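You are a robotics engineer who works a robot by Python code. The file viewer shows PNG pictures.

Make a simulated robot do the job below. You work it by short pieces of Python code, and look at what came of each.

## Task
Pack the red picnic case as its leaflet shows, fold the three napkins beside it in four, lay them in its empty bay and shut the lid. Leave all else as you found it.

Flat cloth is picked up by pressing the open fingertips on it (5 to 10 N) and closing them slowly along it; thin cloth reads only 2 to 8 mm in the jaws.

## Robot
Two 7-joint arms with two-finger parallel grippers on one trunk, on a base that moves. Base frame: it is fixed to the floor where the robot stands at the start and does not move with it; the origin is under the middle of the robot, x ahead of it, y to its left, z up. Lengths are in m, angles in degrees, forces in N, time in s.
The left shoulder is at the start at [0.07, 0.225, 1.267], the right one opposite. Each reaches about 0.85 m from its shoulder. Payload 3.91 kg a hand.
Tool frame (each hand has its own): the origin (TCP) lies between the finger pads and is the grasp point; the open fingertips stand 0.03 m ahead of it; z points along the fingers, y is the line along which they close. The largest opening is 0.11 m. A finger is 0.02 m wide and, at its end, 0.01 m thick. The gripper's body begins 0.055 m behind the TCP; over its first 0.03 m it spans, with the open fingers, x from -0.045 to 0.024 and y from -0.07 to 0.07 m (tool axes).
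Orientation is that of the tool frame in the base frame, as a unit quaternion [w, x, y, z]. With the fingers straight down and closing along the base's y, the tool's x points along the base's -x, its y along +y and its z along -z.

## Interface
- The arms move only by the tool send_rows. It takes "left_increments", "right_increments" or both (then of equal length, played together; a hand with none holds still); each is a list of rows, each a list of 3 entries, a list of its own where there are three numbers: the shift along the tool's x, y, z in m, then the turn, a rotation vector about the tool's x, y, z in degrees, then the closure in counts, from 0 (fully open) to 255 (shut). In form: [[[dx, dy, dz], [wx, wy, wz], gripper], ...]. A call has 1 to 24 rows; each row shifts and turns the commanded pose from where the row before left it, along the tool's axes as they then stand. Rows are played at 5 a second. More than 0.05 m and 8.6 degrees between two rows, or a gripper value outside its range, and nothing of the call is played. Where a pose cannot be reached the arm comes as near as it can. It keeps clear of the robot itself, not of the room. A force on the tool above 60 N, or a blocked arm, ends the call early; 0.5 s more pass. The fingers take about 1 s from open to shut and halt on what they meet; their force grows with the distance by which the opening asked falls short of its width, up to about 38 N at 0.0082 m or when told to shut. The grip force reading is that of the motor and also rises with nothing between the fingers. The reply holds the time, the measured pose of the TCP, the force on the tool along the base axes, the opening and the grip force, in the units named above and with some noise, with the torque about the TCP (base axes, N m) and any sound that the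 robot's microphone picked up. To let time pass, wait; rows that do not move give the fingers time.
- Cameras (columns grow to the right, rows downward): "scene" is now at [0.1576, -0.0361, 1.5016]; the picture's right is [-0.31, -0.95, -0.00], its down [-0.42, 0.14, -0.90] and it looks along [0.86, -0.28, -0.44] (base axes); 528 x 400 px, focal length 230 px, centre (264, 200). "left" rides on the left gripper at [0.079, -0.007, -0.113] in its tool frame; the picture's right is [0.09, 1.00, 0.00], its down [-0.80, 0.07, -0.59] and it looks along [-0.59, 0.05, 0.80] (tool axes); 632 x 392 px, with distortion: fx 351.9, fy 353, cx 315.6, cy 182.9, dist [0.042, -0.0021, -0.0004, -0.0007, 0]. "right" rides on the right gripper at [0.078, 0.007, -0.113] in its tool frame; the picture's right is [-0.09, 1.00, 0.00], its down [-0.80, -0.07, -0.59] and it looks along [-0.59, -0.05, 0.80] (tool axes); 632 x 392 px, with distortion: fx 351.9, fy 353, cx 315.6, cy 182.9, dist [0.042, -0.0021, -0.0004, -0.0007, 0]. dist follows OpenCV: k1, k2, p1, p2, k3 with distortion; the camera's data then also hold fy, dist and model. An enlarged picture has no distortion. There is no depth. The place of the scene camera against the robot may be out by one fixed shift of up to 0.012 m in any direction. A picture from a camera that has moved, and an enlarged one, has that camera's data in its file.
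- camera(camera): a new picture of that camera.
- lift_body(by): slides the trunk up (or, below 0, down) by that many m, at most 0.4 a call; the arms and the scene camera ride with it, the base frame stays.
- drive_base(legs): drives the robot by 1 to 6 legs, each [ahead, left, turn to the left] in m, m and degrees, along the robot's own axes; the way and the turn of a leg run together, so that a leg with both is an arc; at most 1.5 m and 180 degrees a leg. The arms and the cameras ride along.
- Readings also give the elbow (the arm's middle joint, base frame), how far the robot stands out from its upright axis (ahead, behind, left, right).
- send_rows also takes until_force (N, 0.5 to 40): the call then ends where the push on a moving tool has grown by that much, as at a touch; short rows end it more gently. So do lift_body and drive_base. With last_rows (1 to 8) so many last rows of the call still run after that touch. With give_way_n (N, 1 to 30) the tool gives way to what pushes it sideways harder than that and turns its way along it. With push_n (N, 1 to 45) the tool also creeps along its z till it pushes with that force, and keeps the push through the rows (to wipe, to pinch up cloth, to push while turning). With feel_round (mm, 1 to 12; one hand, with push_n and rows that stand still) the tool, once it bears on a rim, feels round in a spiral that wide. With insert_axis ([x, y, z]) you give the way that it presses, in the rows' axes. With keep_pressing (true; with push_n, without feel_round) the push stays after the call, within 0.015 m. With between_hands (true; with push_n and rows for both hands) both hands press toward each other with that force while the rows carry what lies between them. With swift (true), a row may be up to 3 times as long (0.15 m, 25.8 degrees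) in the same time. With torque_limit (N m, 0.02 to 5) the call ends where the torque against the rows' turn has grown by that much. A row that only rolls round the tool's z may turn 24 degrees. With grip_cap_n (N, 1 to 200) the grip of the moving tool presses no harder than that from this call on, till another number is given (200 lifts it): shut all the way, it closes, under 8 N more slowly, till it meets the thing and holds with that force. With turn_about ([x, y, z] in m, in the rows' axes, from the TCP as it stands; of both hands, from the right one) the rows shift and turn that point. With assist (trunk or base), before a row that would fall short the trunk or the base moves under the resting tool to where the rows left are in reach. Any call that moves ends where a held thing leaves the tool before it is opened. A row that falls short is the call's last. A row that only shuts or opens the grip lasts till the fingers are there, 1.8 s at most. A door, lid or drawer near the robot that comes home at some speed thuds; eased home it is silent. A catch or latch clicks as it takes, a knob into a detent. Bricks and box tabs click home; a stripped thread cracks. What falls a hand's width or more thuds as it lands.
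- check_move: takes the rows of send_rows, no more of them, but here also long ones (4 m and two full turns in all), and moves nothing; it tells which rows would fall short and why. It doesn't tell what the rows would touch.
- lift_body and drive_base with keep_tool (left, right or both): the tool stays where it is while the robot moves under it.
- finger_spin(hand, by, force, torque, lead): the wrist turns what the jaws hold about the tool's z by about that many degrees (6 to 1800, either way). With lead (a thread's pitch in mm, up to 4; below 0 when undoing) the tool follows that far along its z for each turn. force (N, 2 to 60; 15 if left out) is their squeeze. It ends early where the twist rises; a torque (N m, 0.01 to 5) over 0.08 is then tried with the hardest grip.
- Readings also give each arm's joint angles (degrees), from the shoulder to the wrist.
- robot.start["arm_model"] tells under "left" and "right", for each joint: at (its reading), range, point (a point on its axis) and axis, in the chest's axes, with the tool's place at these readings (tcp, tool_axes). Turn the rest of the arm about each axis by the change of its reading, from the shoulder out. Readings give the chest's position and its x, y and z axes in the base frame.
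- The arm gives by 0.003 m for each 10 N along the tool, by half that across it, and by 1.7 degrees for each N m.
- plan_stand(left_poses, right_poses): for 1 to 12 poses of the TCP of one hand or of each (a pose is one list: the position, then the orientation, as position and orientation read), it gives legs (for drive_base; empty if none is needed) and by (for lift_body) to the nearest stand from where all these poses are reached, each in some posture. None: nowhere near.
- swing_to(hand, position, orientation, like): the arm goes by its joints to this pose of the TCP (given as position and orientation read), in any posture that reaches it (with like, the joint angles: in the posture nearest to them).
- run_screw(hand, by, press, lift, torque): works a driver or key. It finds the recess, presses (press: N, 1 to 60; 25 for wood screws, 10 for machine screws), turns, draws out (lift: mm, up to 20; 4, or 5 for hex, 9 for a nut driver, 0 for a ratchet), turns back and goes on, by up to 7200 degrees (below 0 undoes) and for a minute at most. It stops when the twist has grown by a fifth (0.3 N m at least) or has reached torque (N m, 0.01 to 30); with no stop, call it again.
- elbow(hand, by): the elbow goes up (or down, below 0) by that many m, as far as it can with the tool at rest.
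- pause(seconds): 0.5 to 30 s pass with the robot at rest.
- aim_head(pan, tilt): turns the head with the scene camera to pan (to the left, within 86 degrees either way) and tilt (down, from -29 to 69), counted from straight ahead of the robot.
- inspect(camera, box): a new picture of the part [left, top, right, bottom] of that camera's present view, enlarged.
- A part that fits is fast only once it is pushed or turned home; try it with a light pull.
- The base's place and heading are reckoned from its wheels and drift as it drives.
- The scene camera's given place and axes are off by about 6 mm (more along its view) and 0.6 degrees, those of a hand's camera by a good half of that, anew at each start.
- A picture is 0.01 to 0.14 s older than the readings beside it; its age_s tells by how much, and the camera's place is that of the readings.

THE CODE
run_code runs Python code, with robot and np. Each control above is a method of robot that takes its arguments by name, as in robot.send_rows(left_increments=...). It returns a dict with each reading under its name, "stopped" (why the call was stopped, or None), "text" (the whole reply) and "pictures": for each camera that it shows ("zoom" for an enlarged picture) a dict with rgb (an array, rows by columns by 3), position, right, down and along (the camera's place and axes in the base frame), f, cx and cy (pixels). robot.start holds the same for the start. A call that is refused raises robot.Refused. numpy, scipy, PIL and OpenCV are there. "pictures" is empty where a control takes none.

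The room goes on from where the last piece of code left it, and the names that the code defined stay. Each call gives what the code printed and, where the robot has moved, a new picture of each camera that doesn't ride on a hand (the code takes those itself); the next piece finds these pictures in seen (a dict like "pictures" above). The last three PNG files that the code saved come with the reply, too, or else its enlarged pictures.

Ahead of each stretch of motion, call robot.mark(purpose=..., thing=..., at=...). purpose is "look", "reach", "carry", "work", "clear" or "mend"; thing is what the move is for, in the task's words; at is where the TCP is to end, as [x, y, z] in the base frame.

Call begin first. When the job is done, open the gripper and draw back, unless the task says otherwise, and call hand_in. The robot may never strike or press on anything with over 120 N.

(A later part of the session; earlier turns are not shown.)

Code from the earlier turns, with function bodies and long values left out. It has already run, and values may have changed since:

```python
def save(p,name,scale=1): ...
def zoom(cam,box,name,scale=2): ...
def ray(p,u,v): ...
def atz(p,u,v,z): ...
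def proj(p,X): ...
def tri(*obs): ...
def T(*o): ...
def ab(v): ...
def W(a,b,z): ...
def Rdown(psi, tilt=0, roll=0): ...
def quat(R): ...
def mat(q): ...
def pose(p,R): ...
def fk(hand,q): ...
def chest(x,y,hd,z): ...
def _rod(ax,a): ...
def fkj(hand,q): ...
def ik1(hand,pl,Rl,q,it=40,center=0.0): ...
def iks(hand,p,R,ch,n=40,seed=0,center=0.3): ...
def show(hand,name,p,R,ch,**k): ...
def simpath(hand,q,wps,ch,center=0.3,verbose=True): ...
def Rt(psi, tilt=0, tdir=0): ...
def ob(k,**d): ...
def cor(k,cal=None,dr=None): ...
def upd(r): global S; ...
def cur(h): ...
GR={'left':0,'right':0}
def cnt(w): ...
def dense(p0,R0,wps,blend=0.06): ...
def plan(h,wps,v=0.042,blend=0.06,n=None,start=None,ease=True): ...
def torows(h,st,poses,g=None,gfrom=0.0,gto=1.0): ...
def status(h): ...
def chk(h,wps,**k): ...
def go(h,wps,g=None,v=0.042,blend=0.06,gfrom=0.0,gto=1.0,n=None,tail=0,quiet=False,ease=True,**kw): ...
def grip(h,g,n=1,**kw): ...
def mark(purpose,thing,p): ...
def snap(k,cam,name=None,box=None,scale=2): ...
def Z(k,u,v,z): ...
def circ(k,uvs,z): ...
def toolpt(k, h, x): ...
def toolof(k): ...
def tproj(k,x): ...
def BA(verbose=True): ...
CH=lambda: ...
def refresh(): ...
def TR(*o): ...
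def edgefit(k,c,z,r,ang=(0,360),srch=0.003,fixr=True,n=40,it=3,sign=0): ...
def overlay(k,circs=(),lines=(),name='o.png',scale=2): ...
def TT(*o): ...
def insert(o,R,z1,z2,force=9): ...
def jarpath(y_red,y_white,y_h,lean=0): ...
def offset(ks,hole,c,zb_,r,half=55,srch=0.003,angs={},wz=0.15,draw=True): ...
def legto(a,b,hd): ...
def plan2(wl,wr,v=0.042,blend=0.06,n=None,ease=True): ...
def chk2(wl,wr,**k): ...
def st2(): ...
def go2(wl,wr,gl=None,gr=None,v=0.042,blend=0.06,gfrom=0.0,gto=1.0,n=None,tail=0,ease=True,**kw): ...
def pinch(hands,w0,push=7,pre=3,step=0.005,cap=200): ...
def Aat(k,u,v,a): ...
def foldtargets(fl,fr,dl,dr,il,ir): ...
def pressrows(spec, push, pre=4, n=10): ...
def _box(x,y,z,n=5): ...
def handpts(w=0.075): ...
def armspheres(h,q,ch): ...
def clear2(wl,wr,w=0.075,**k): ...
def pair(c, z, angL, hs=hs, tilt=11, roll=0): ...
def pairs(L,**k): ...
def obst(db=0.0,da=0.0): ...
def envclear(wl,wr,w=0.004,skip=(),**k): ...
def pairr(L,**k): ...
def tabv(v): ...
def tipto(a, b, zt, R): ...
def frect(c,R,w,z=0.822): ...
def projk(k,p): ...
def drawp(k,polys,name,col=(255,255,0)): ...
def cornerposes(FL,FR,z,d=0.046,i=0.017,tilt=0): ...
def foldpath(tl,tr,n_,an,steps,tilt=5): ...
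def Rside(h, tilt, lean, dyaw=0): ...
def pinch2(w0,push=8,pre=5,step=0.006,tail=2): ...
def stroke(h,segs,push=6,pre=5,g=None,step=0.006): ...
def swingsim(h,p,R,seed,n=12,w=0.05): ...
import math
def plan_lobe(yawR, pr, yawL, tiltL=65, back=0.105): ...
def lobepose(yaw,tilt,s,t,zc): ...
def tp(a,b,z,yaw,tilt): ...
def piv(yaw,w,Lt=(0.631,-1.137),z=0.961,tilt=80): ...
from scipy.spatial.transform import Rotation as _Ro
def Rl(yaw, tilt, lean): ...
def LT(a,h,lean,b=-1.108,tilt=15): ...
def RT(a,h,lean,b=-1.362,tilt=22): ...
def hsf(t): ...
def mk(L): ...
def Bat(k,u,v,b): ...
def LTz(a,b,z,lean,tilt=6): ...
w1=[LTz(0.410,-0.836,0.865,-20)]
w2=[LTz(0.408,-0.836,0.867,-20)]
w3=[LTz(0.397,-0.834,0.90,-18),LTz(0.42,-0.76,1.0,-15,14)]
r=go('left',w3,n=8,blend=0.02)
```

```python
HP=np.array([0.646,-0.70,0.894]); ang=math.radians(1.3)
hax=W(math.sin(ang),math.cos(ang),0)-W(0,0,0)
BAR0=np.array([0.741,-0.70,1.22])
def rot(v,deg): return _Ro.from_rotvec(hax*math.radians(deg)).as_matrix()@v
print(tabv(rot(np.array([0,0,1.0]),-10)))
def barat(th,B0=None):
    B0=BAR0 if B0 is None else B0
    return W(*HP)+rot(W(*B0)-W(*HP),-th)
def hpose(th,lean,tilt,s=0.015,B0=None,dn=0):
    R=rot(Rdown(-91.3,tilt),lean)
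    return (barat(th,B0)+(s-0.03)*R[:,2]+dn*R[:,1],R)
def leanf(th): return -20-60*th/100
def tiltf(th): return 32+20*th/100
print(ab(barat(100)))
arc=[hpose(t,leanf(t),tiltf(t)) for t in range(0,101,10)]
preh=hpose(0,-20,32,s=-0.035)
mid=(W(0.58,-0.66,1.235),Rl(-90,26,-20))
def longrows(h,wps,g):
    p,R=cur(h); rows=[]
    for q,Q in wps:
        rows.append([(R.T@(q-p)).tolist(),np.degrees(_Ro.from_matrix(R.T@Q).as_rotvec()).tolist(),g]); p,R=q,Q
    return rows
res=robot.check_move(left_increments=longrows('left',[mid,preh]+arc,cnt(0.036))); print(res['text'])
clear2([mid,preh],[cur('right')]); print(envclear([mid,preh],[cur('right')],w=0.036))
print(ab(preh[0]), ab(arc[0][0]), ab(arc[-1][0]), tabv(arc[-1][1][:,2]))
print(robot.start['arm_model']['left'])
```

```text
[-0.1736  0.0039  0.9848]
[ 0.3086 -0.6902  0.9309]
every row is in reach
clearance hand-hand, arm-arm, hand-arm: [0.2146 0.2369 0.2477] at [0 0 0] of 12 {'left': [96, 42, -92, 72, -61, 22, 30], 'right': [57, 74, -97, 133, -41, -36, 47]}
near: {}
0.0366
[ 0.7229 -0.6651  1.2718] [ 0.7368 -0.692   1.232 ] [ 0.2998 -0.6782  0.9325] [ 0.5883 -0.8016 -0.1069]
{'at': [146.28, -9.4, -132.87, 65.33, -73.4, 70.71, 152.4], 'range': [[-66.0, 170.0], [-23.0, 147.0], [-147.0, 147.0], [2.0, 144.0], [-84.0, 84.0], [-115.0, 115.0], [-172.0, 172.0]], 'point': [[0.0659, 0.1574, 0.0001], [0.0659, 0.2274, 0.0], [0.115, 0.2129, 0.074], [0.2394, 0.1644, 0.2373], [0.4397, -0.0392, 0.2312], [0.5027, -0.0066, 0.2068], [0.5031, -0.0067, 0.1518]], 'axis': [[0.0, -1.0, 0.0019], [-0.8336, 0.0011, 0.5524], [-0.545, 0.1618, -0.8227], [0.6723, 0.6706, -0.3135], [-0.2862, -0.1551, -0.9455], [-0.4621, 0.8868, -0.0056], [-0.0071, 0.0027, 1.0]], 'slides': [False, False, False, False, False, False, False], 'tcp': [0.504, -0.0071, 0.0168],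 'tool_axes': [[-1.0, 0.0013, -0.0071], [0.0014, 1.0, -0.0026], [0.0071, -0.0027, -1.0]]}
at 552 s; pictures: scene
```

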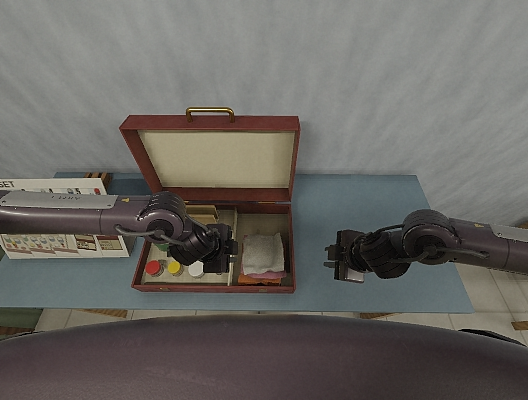

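```python
wl=[mid,preh]
wr=[(W(0.39,-1.06,1.05),Rl(80,12,-15)),(W(0.39,-1.11,1.06),Rl(80,12,-15))]
ok=chk2(wl,wr); cc=clear2(wl,wr,w=0.04); ce=envclear(wl,wr,w=0.04); print(ok,cc,ce)
if ok and ce>0.02:
    mark('reach','lid (handle)',arc[0][0])
    r=go2(wl,wr,gl=cnt(0.038),gr=GR['right'],n=14)
    snap('h1l','left','h1l.png'); snap('h1s','scene','h1s.png',box=[160,70,270,153])
```

```text
check: 12 every row is in reach
clearance hand-hand, arm-arm, hand-arm: [0.2187 0.2412 0.2513] at [0 0 0] of 12 {'left': [96, 42, -92, 72, -61, 22, 30], 'right': [59, 92, -96, 133, -38, -21, 34]}
near: {}
True 0.21866821668776087 0.0366
l t 555.4 pos [ 0.7237 -0.6656  1.2715] F [1.8, 1.5, 2.0] w 0.0381 gf 0.1 q [97, 43, -93, 74, -60, 22, 31]
r t 555.4 pos [ 0.3909 -1.109   1.0593] F [0.4, -0.2, -0.1] w 0.0284 gf 0.1 q [64, 93, -100, 134, -38, -22, 34]
at 555 s; pictures: scene, h1l.png, h1s.png
```

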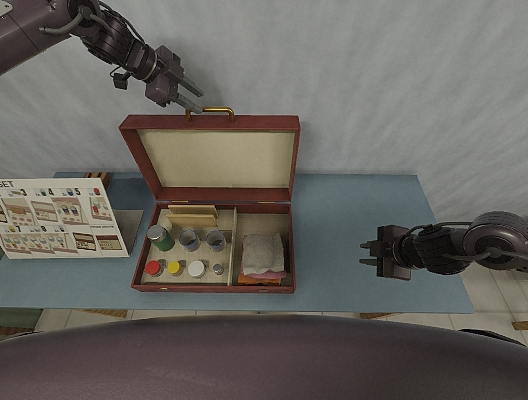

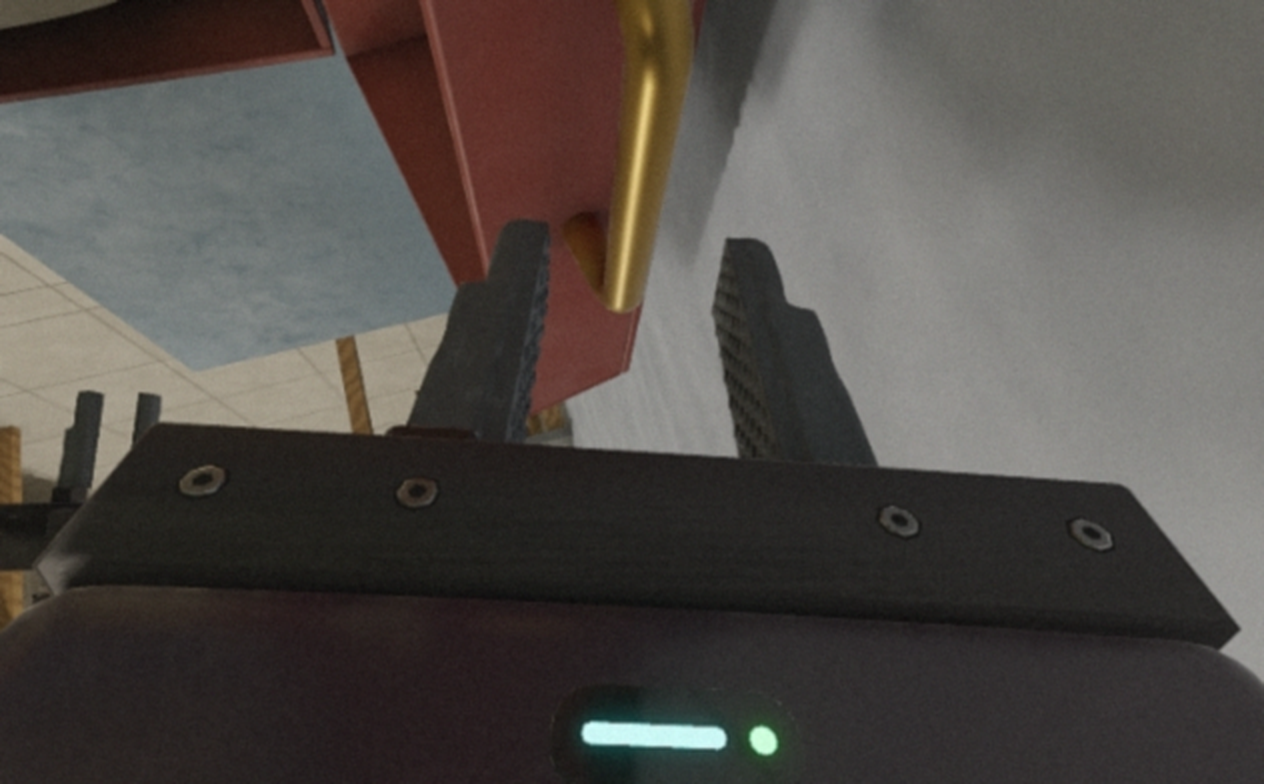

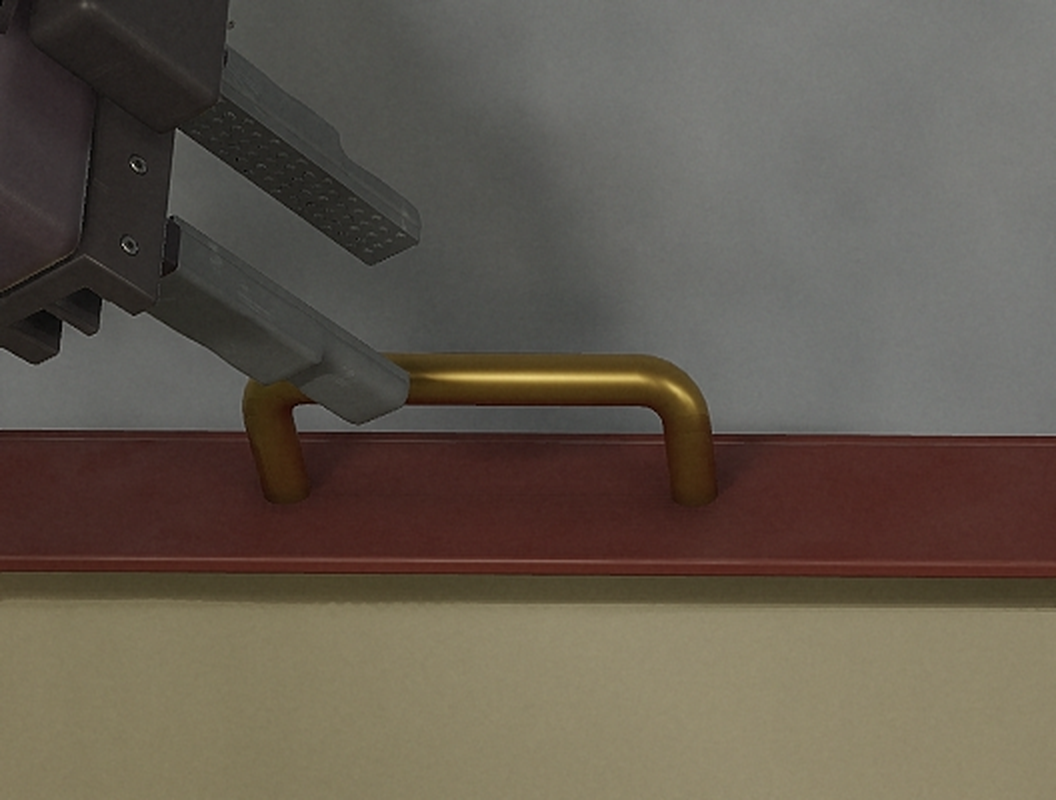

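```python
best=[]
for u in (400,480,560,630):
    cand=[]
    for t in np.linspace(0,1,95):
        ul,vl=657+(621-657)*t,60+(295-60)*t
        p,e=TR(('h1s',u,379.5),('h1l',ul,vl)); cand.append((sum(e),t,p))
    cand.sort(key=lambda x:x[0]); print(u,cand[0])
print('right leg foot',TR(('h1s',693,495),('h1l',584,233)))
snap('fin','scene','fin.png',box=[125,190,305,305])
```

```text
400 (0.0, np.float64(0.36170212765957444), array([ 0.7426, -0.6778,  1.2184]))
480 (0.0002, np.float64(0.6063829787234042), array([ 0.7419, -0.7005,  1.2187]))
560 (0.0002, np.float64(0.7978723404255319), array([ 0.7413, -0.7232,  1.2188]))
630 (0.0, np.float64(0.9468085106382979), array([ 0.7403, -0.7432,  1.2196]))
right leg foot (array([ 0.7344, -0.7581,  1.1874]), [0.0024, 0.0024])
at 555 s; pictures: fin.png
```

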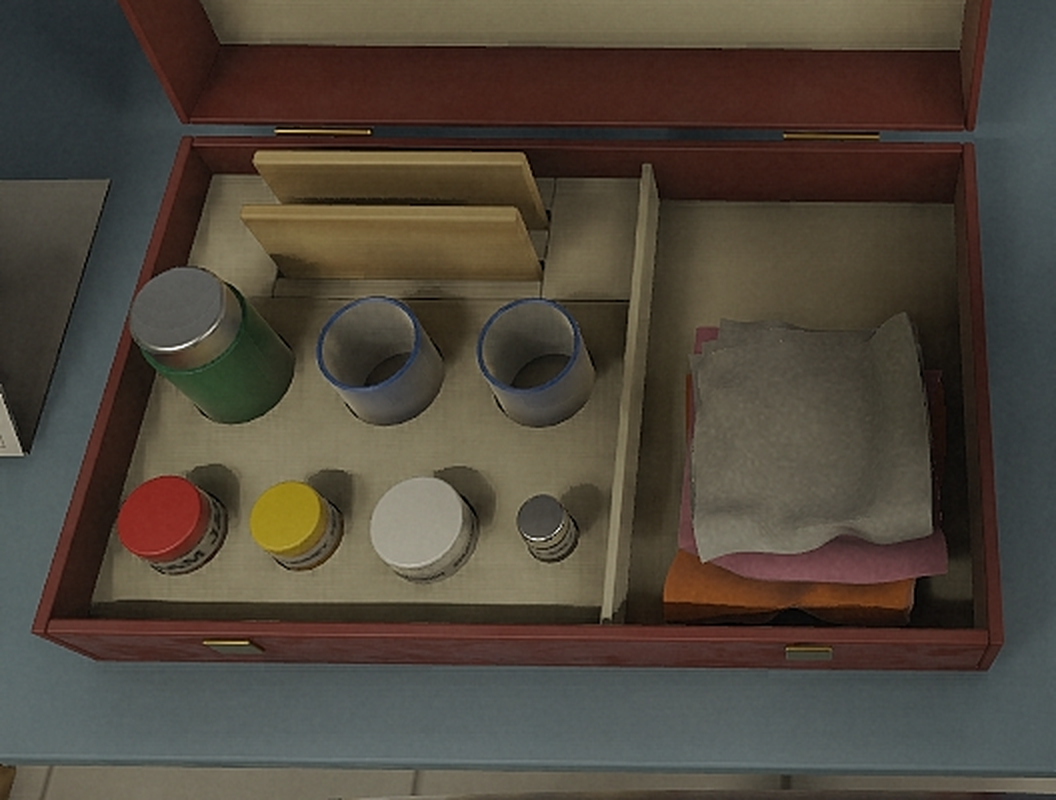

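```python
BAR0=np.array([0.7419,-0.70,1.2187])
g0=hpose(0,-20,32)
mark('reach','lid (handle)',g0[0])
r=go('left',[g0],g=cnt(0.032),n=5)
r=robot.send_rows(left_increments=[[[0,0,0],[0,0,0],255]],grip_cap_n=10); upd(r); GR['left']=255; st2(); print(r['stopped'])
snap('h2l','left','h2l.png'); snap('h2s','scene','h2s.png',box=[160,70,270,153])
```

```text
left t 556.9 pos [ 0.7375 -0.6923  1.2304] F [2.2, 2.4, 3.0] w 0.0321 gf 0.0 q [92.6, 38.6, -94.4, 69.6, -54.3, 20.8, 31.4] E [ 0.389 -0.439  1.455] stop None
    ["left joints allow a turn about the tool's z of: [230.0, -160.0]"]
    err mm [-0.2 -0.4 -0.3] deg 0.3
l t 558.6 pos [ 0.7384 -0.692   1.2307] F [3.1, 2.5, 2.2] w 0.0139 gf 10.8 q [93, 38, -94, 69, -54, 21, 31]
r t 558.6 pos [ 0.391  -1.1096  1.0598] F [0.0, 0.2, 0.8] w 0.0284 gf 0.0 q [64, 92, -101, 134, -38, -22, 34]
None
at 559 s; pictures: scene, h2l.png, h2s.png
```

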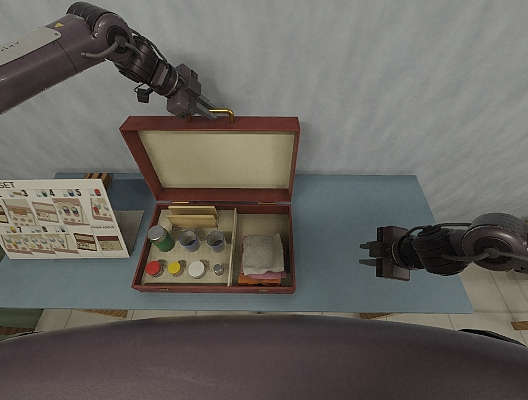

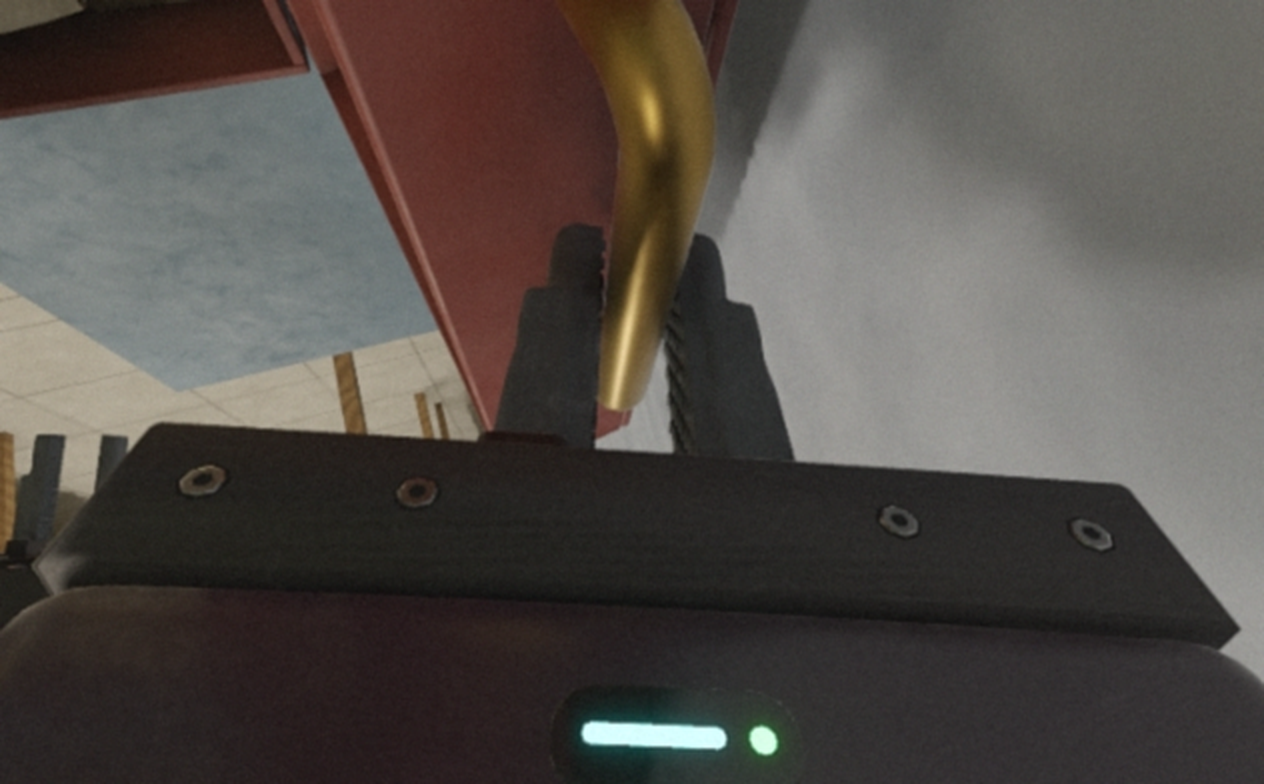

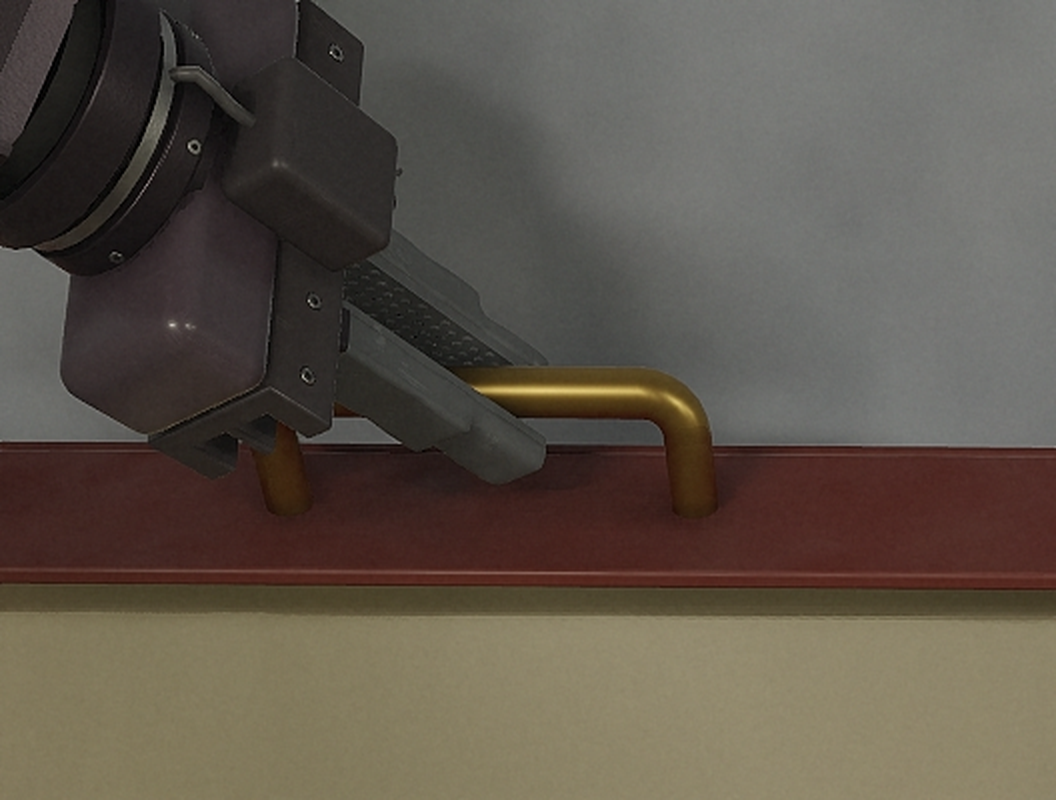

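```python
def arcrows(ths,g=255,s=0.015):
    return longrows('left',[hpose(t,leanf(t),tiltf(t),s=s) for t in ths],g)
mark('work','lid (shut it)',hpose(100,leanf(100),tiltf(100))[0])
r=robot.send_rows(left_increments=arcrows([1,3,6,9,12,15,17,18])); upd(r); st2(); print(r['stopped'], r.get('sound'))
print(r['text'][:600])
snap('h3l','left','h3l.png'); snap('h3s','scene','h3s.png',box=[110,80,320,305])
print(Z('h3s',836,738,0.893))
```

```text
l t 560.6 pos [ 0.6305 -0.689   1.2436] F [6.1, 2.8, 3.6] w 0.0139 gf 11.0 q [86, 63, -88, 108, -44, 6, 35]
r t 560.6 pos [ 0.3909 -1.1095  1.0598] F [-0.1, -0.3, 0.7] w 0.0284 gf 0.0 q [64, 92, -101, 134, -38, -22, 34]
None None
time_s: 560.6
left_position: [0.8413, -0.4056, 1.2436]
left_orientation: [0.386, 0.591, 0.707, 0.042]
left_ft_force: [6.1, 2.8, 3.6]
left_ft_torque: [-0.02, 0.42, -0.57]
left_grip_width: 0.0139
left_grip_force: 11.0
left_joint angles: [86.3, 63.1, -88.2, 107.5, -43.9, 6.2, 34.8]
left_elbow: [0.405, -0.216, 1.436]
right_position: [0.775, -0.885, 1.0598]
right_orientation: [-0.179, 0.772, -0.61, -0.016]
right_ft_force: [-0.1, -0.3, 0.7]
right_ft_torque: [0.09, -0.04, 0.06]
right_grip_width: 0.0284
right_grip_force: 0.0
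right_joint angles: [63.5, 92.3, -100.9, 133.7, -37.8, -22.3, 34.0]
right_elb
[ 0.3436 -0.9557  0.893 ]
at 561 s; pictures: scene, h3l.png, h3s.png
```

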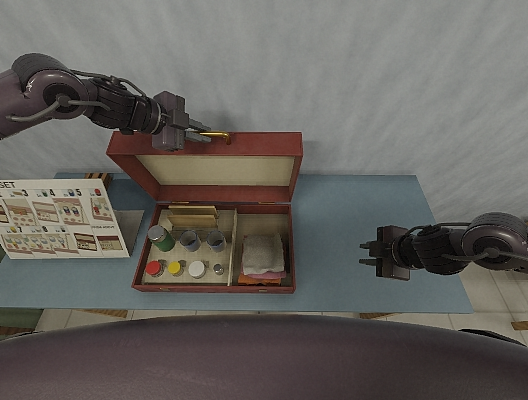

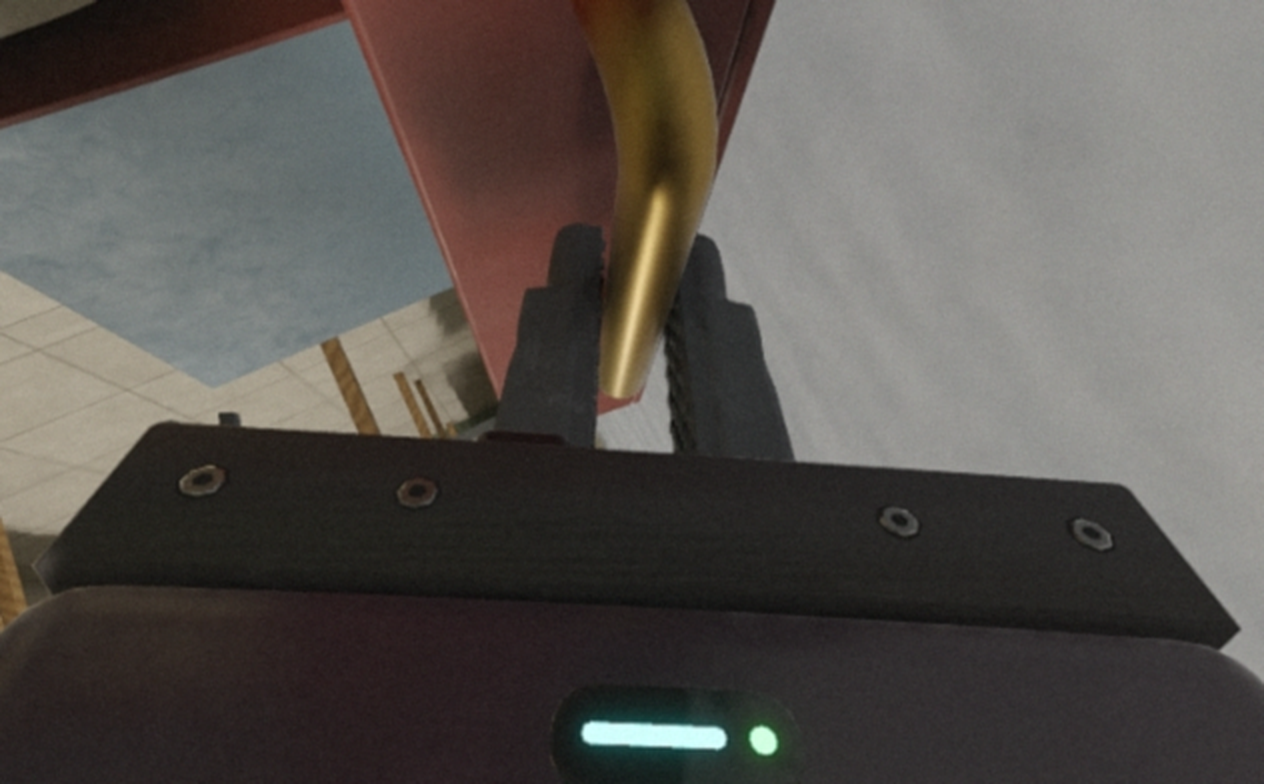

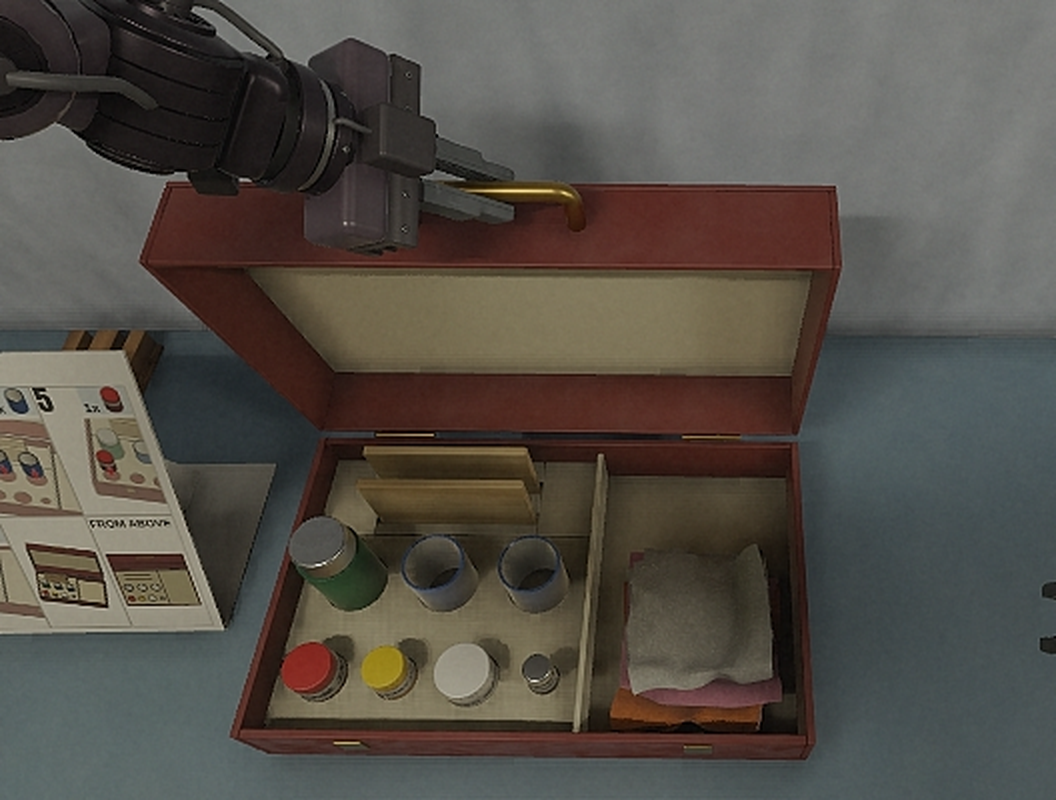

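```python
ths=[19.5,22.5,26.5,31,35.5,40,44.5,49,53.5,58,62.5,67,71.5,76,80,83.5,86.5,88.5,90]
rows=arcrows(ths)
c=robot.check_move(left_increments=rows); print(c['text'])
if 'every row' in c['text']:
    mark('work','lid (shut it)',hpose(100,leanf(100),tiltf(100))[0])
    r=robot.send_rows(left_increments=rows); upd(r); st2(); print(r['stopped'], r.get('sound'), r['left_ft_torque'], ab(np.array(r['left_elbow'])))
    snap('h4l','left','h4l.png'); snap('h4r','right','h4r.png'); snap('h4s','scene','h4s.png',box=[100,170,320,320])
```

```text
every row is in reach
l t 564.8 pos [ 0.3112 -0.6793  0.9926] F [5.9, 5.9, 1.0] w 0.0139 gf 10.8 q [24, 63, -122, 102, 60, 25, -36]
r t 564.8 pos [ 0.391  -1.1086  1.06  ] F [1.4, -1.0, -0.1] w 0.0284 gf 0.0 q [64, 92, -100, 134, -38, -22, 34]
None None [0.35, 0.49, -0.53] [ 0.1961 -0.3498  1.301 ]
at 565 s; pictures: scene, h4l.png, h4r.png, h4s.png
```

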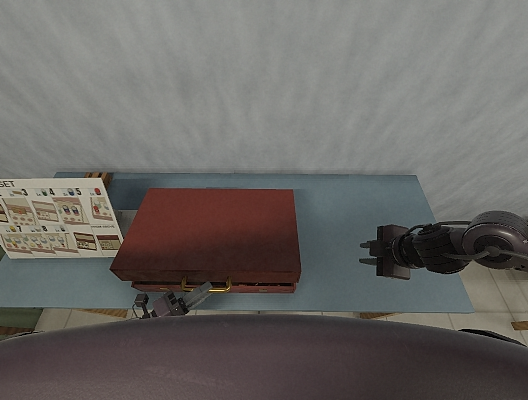

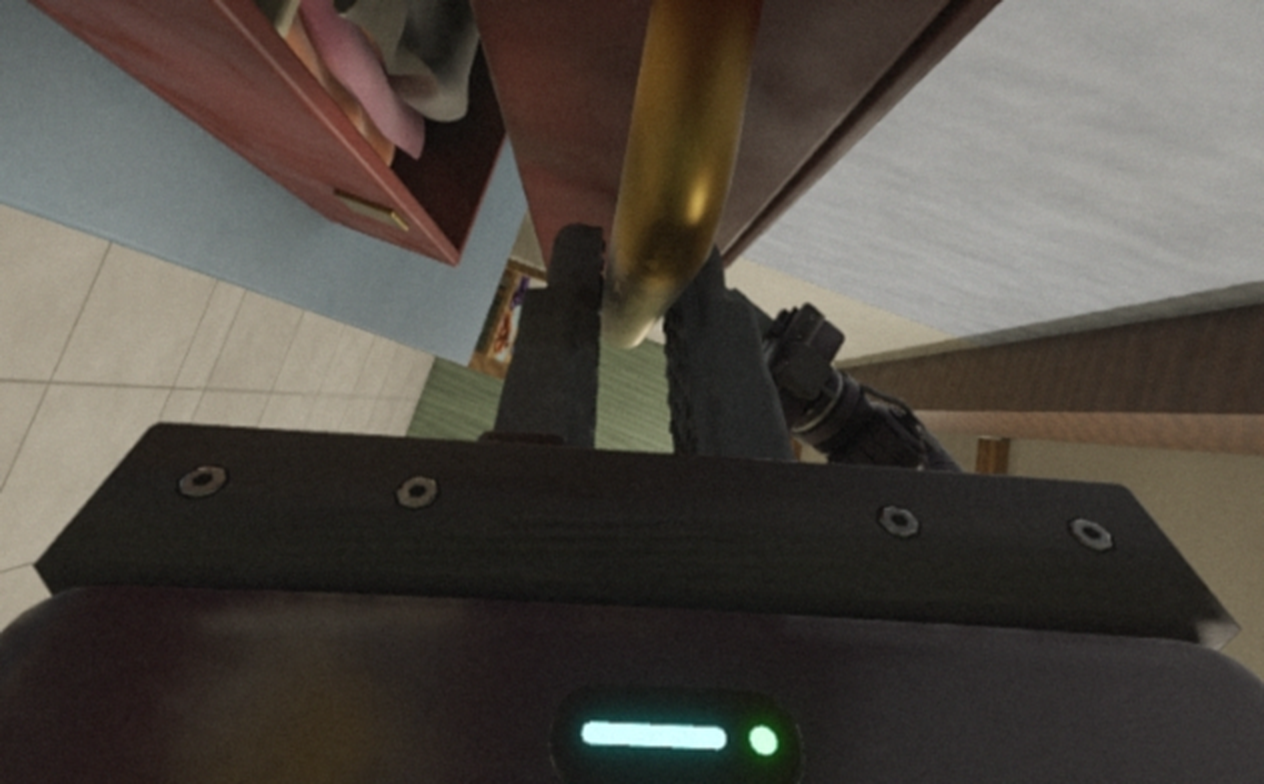

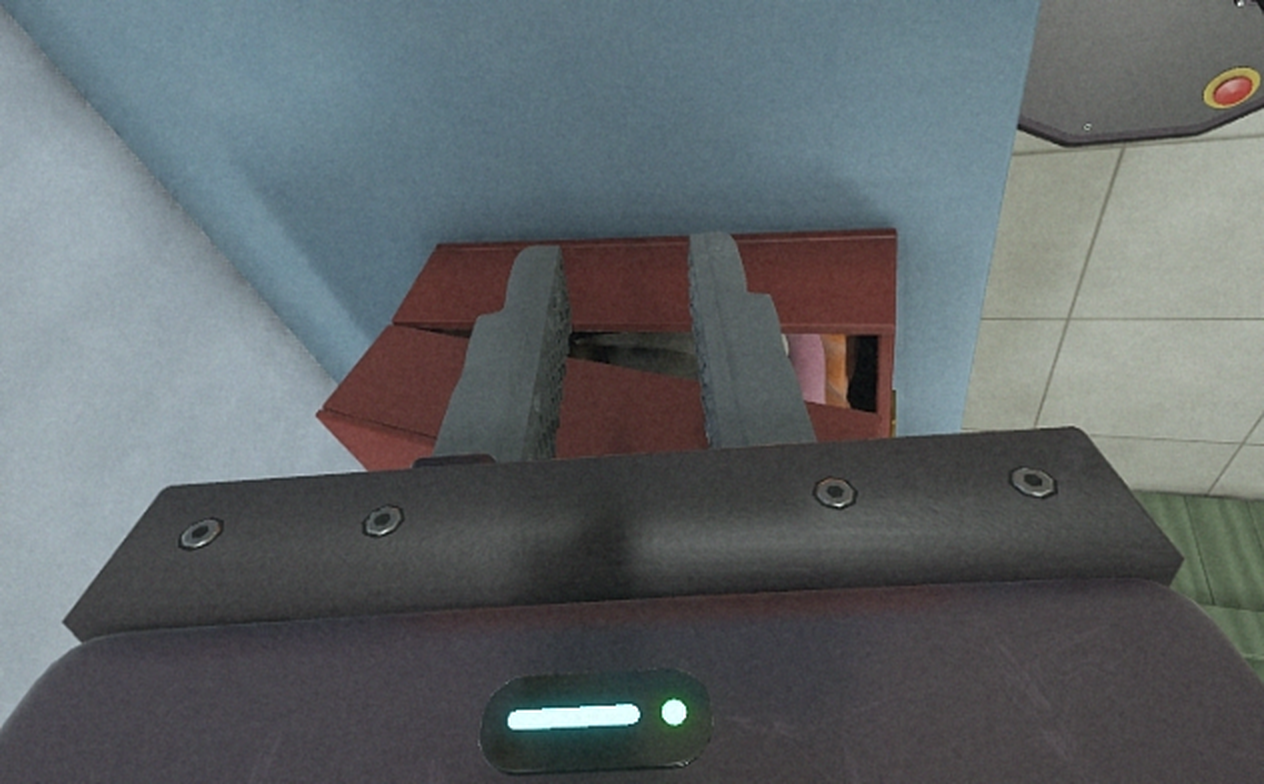

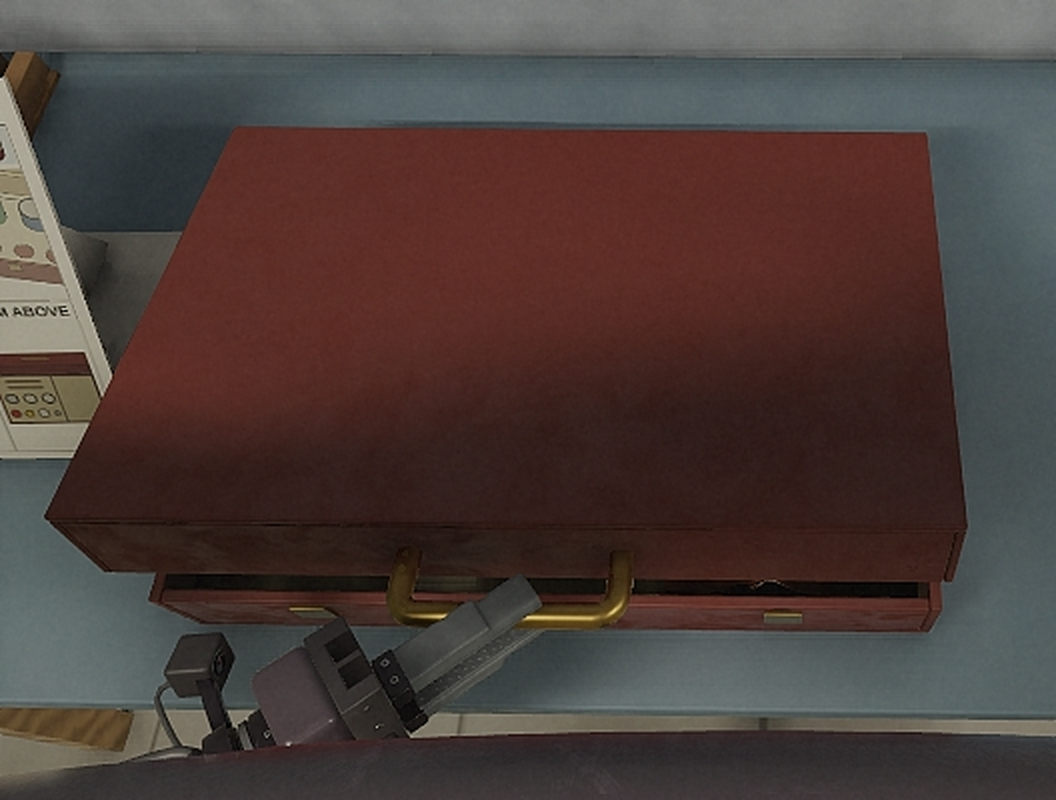

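```python
ths=list(np.arange(90.8,102.1,0.8))
rows=arcrows(ths)
c=robot.check_move(left_increments=rows); print(c['text'])
mark('work','lid (shut it)',hpose(100,leanf(100),tiltf(100))[0])
r=robot.send_rows(left_increments=rows,until_force=12); upd(r); st2(); print(r['stopped']); print([ (k,v) for k,v in r.items() if 'sound' in k or 'hear' in k or 'micro' in k]); print(r['text'][-500:])
print(ab(hpose(100,leanf(100),tiltf(100))[0]))
snap('h5l','left','h5l.png'); snap('h5r','right','h5r.png'); snap('h5s','scene','h5s.png',box=[100,170,320,320])
```

```text
every row is in reach
l t 568.3 pos [ 0.3007 -0.679   0.9334] F [4.4, 3.5, 3.3] w 0.0139 gf 10.5 q [14, 50, -116, 80, 69, 32, -31]
r t 568.3 pos [ 0.3908 -1.1089  1.06  ] F [0.8, -0.8, -0.6] w 0.0284 gf 0.0 q [64, 92, -100, 134, -39, -22, 35]
    ["stopped in row 15 (left hand): the force on the tool changed by as much as was asked; the commanded pose now lies on the row's line, as far along as the tool got"]
stopped in row 15 (left hand): the force on the tool changed by as much as was asked; the commanded pose now lies on the row's line, as far along as the tool got
[]
llow a turn about the tool's z of: [140.0, -290.0]
trunk travel left (down, up): [-0.938, 0.002]
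robot x, y, heading: [0.3783, -0.7483, 21.6]
stands out: [0.36, 0.26, 0.52, 0.59]
chest position: [0.3767, -0.7474, 1.4424]
chest axes: [[0.9307, 0.3659, -0.0015], [-0.3659, 0.9307, 0.0001], [0.0015, 0.0004, 1.0]]
head pan, tilt: [0.0, 58.0]
stopped in row 15 (left hand): the force on the tool changed by as much as was asked; the commanded pose now lies on the row's line, as far along as the tool got
[ 0.3009 -0.6782  0.9336]
at 568 s; pictures: scene, h5l.png, h5r.png, h5s.png
```

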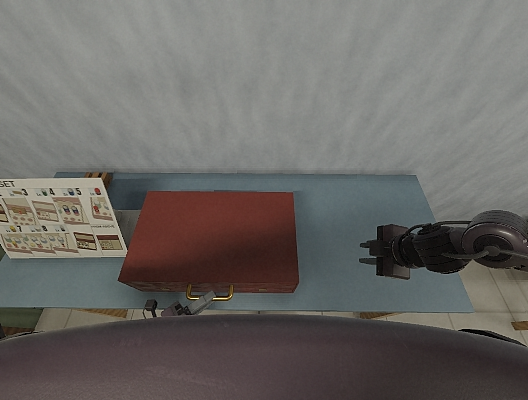

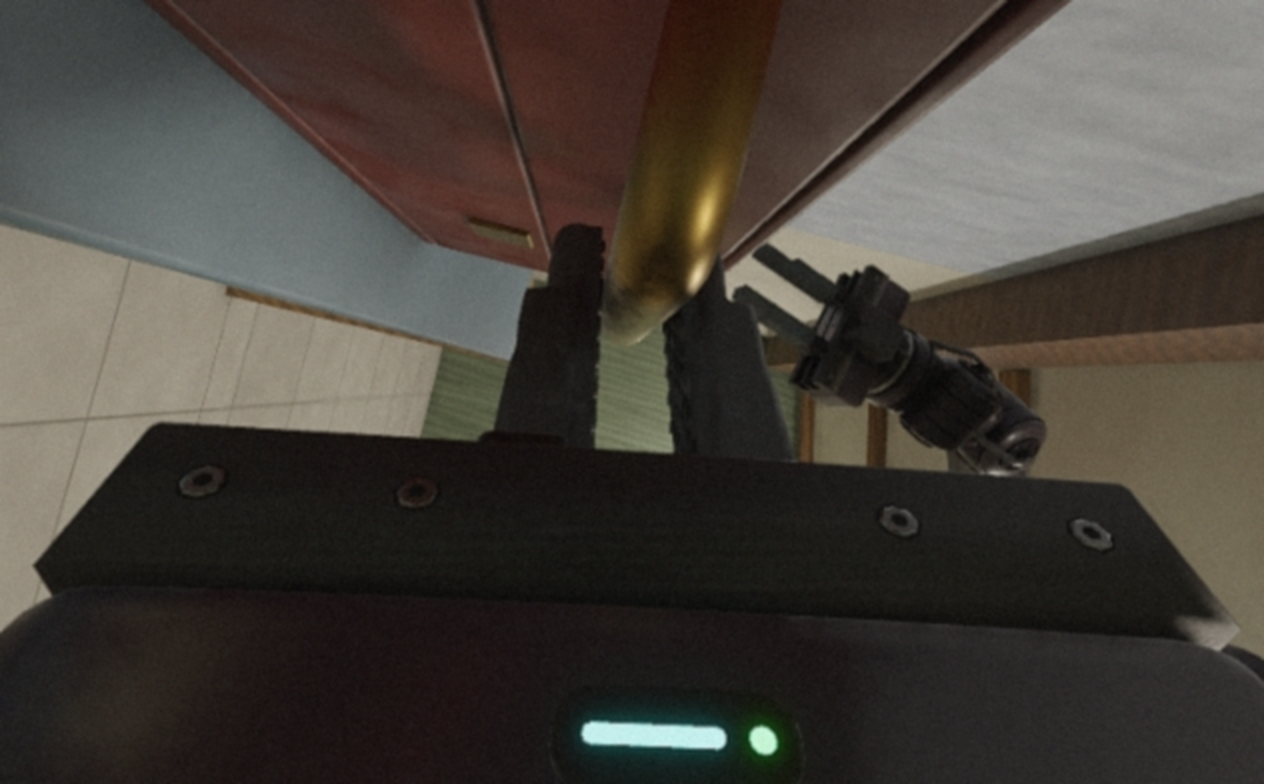

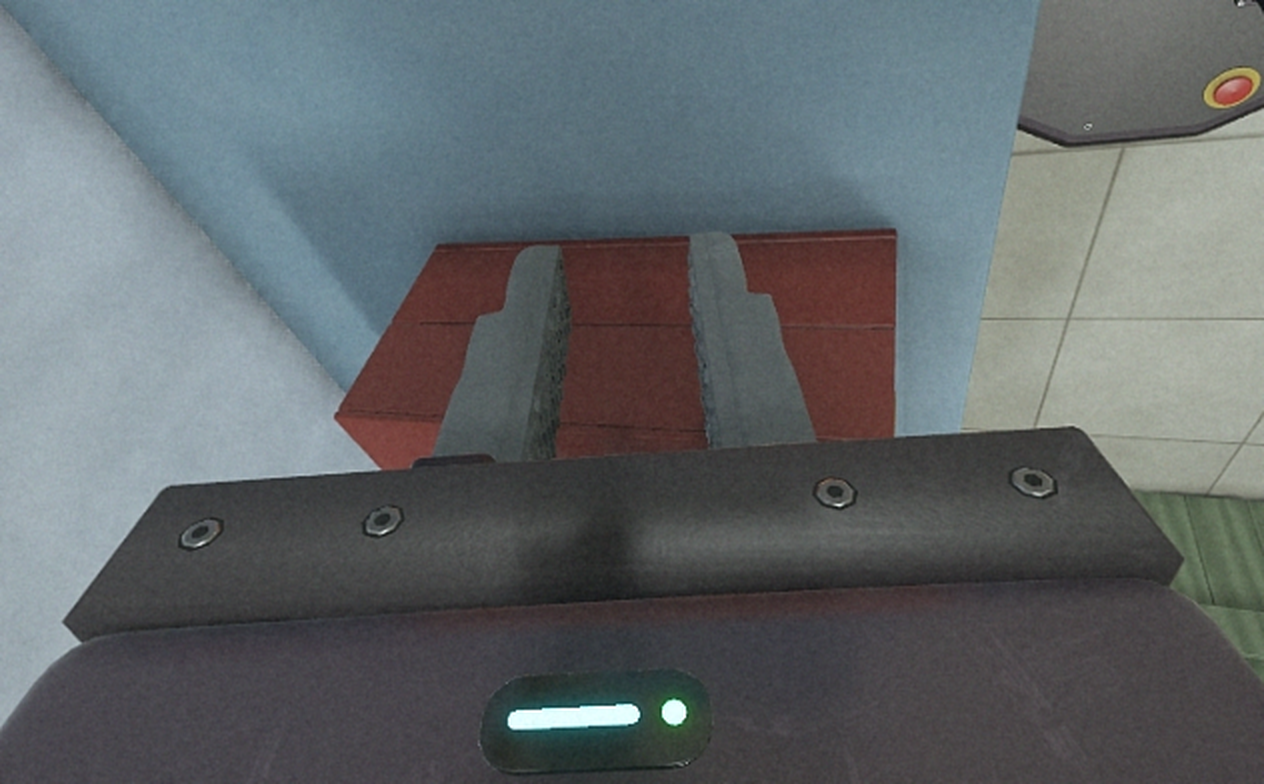

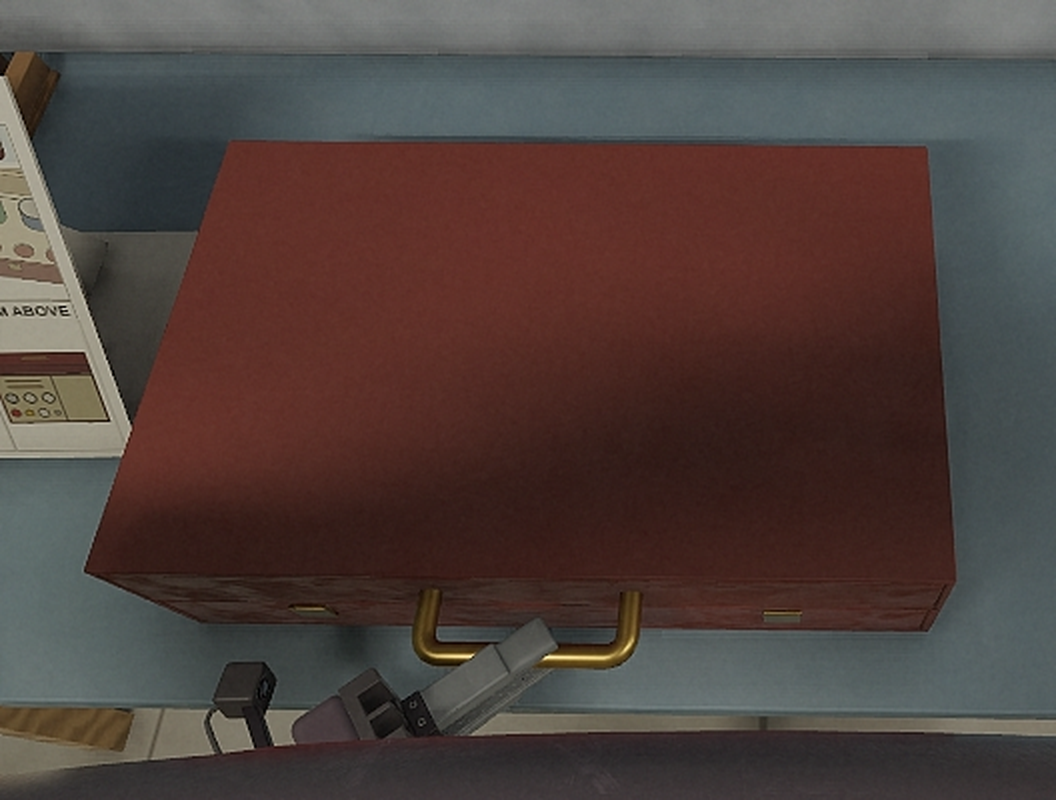

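```python
snap('h5lz','left','h5lz.png',box=[190,0,330,140])
snap('h5rz','right','h5rz.png',box=[380,130,470,190])
snap('h5rz2','right','h5rz2.png',box=[170,130,260,190])
for u,v in [(474,0),(484,0)]:
    print(Aat('h5l',u,v,0.3445))
```

```text
[ 0.3445 -0.6546  0.8955]
[ 0.3445 -0.6537  0.8972]
at 568 s; pictures: h5lz.png, h5rz.png, h5rz2.png
```

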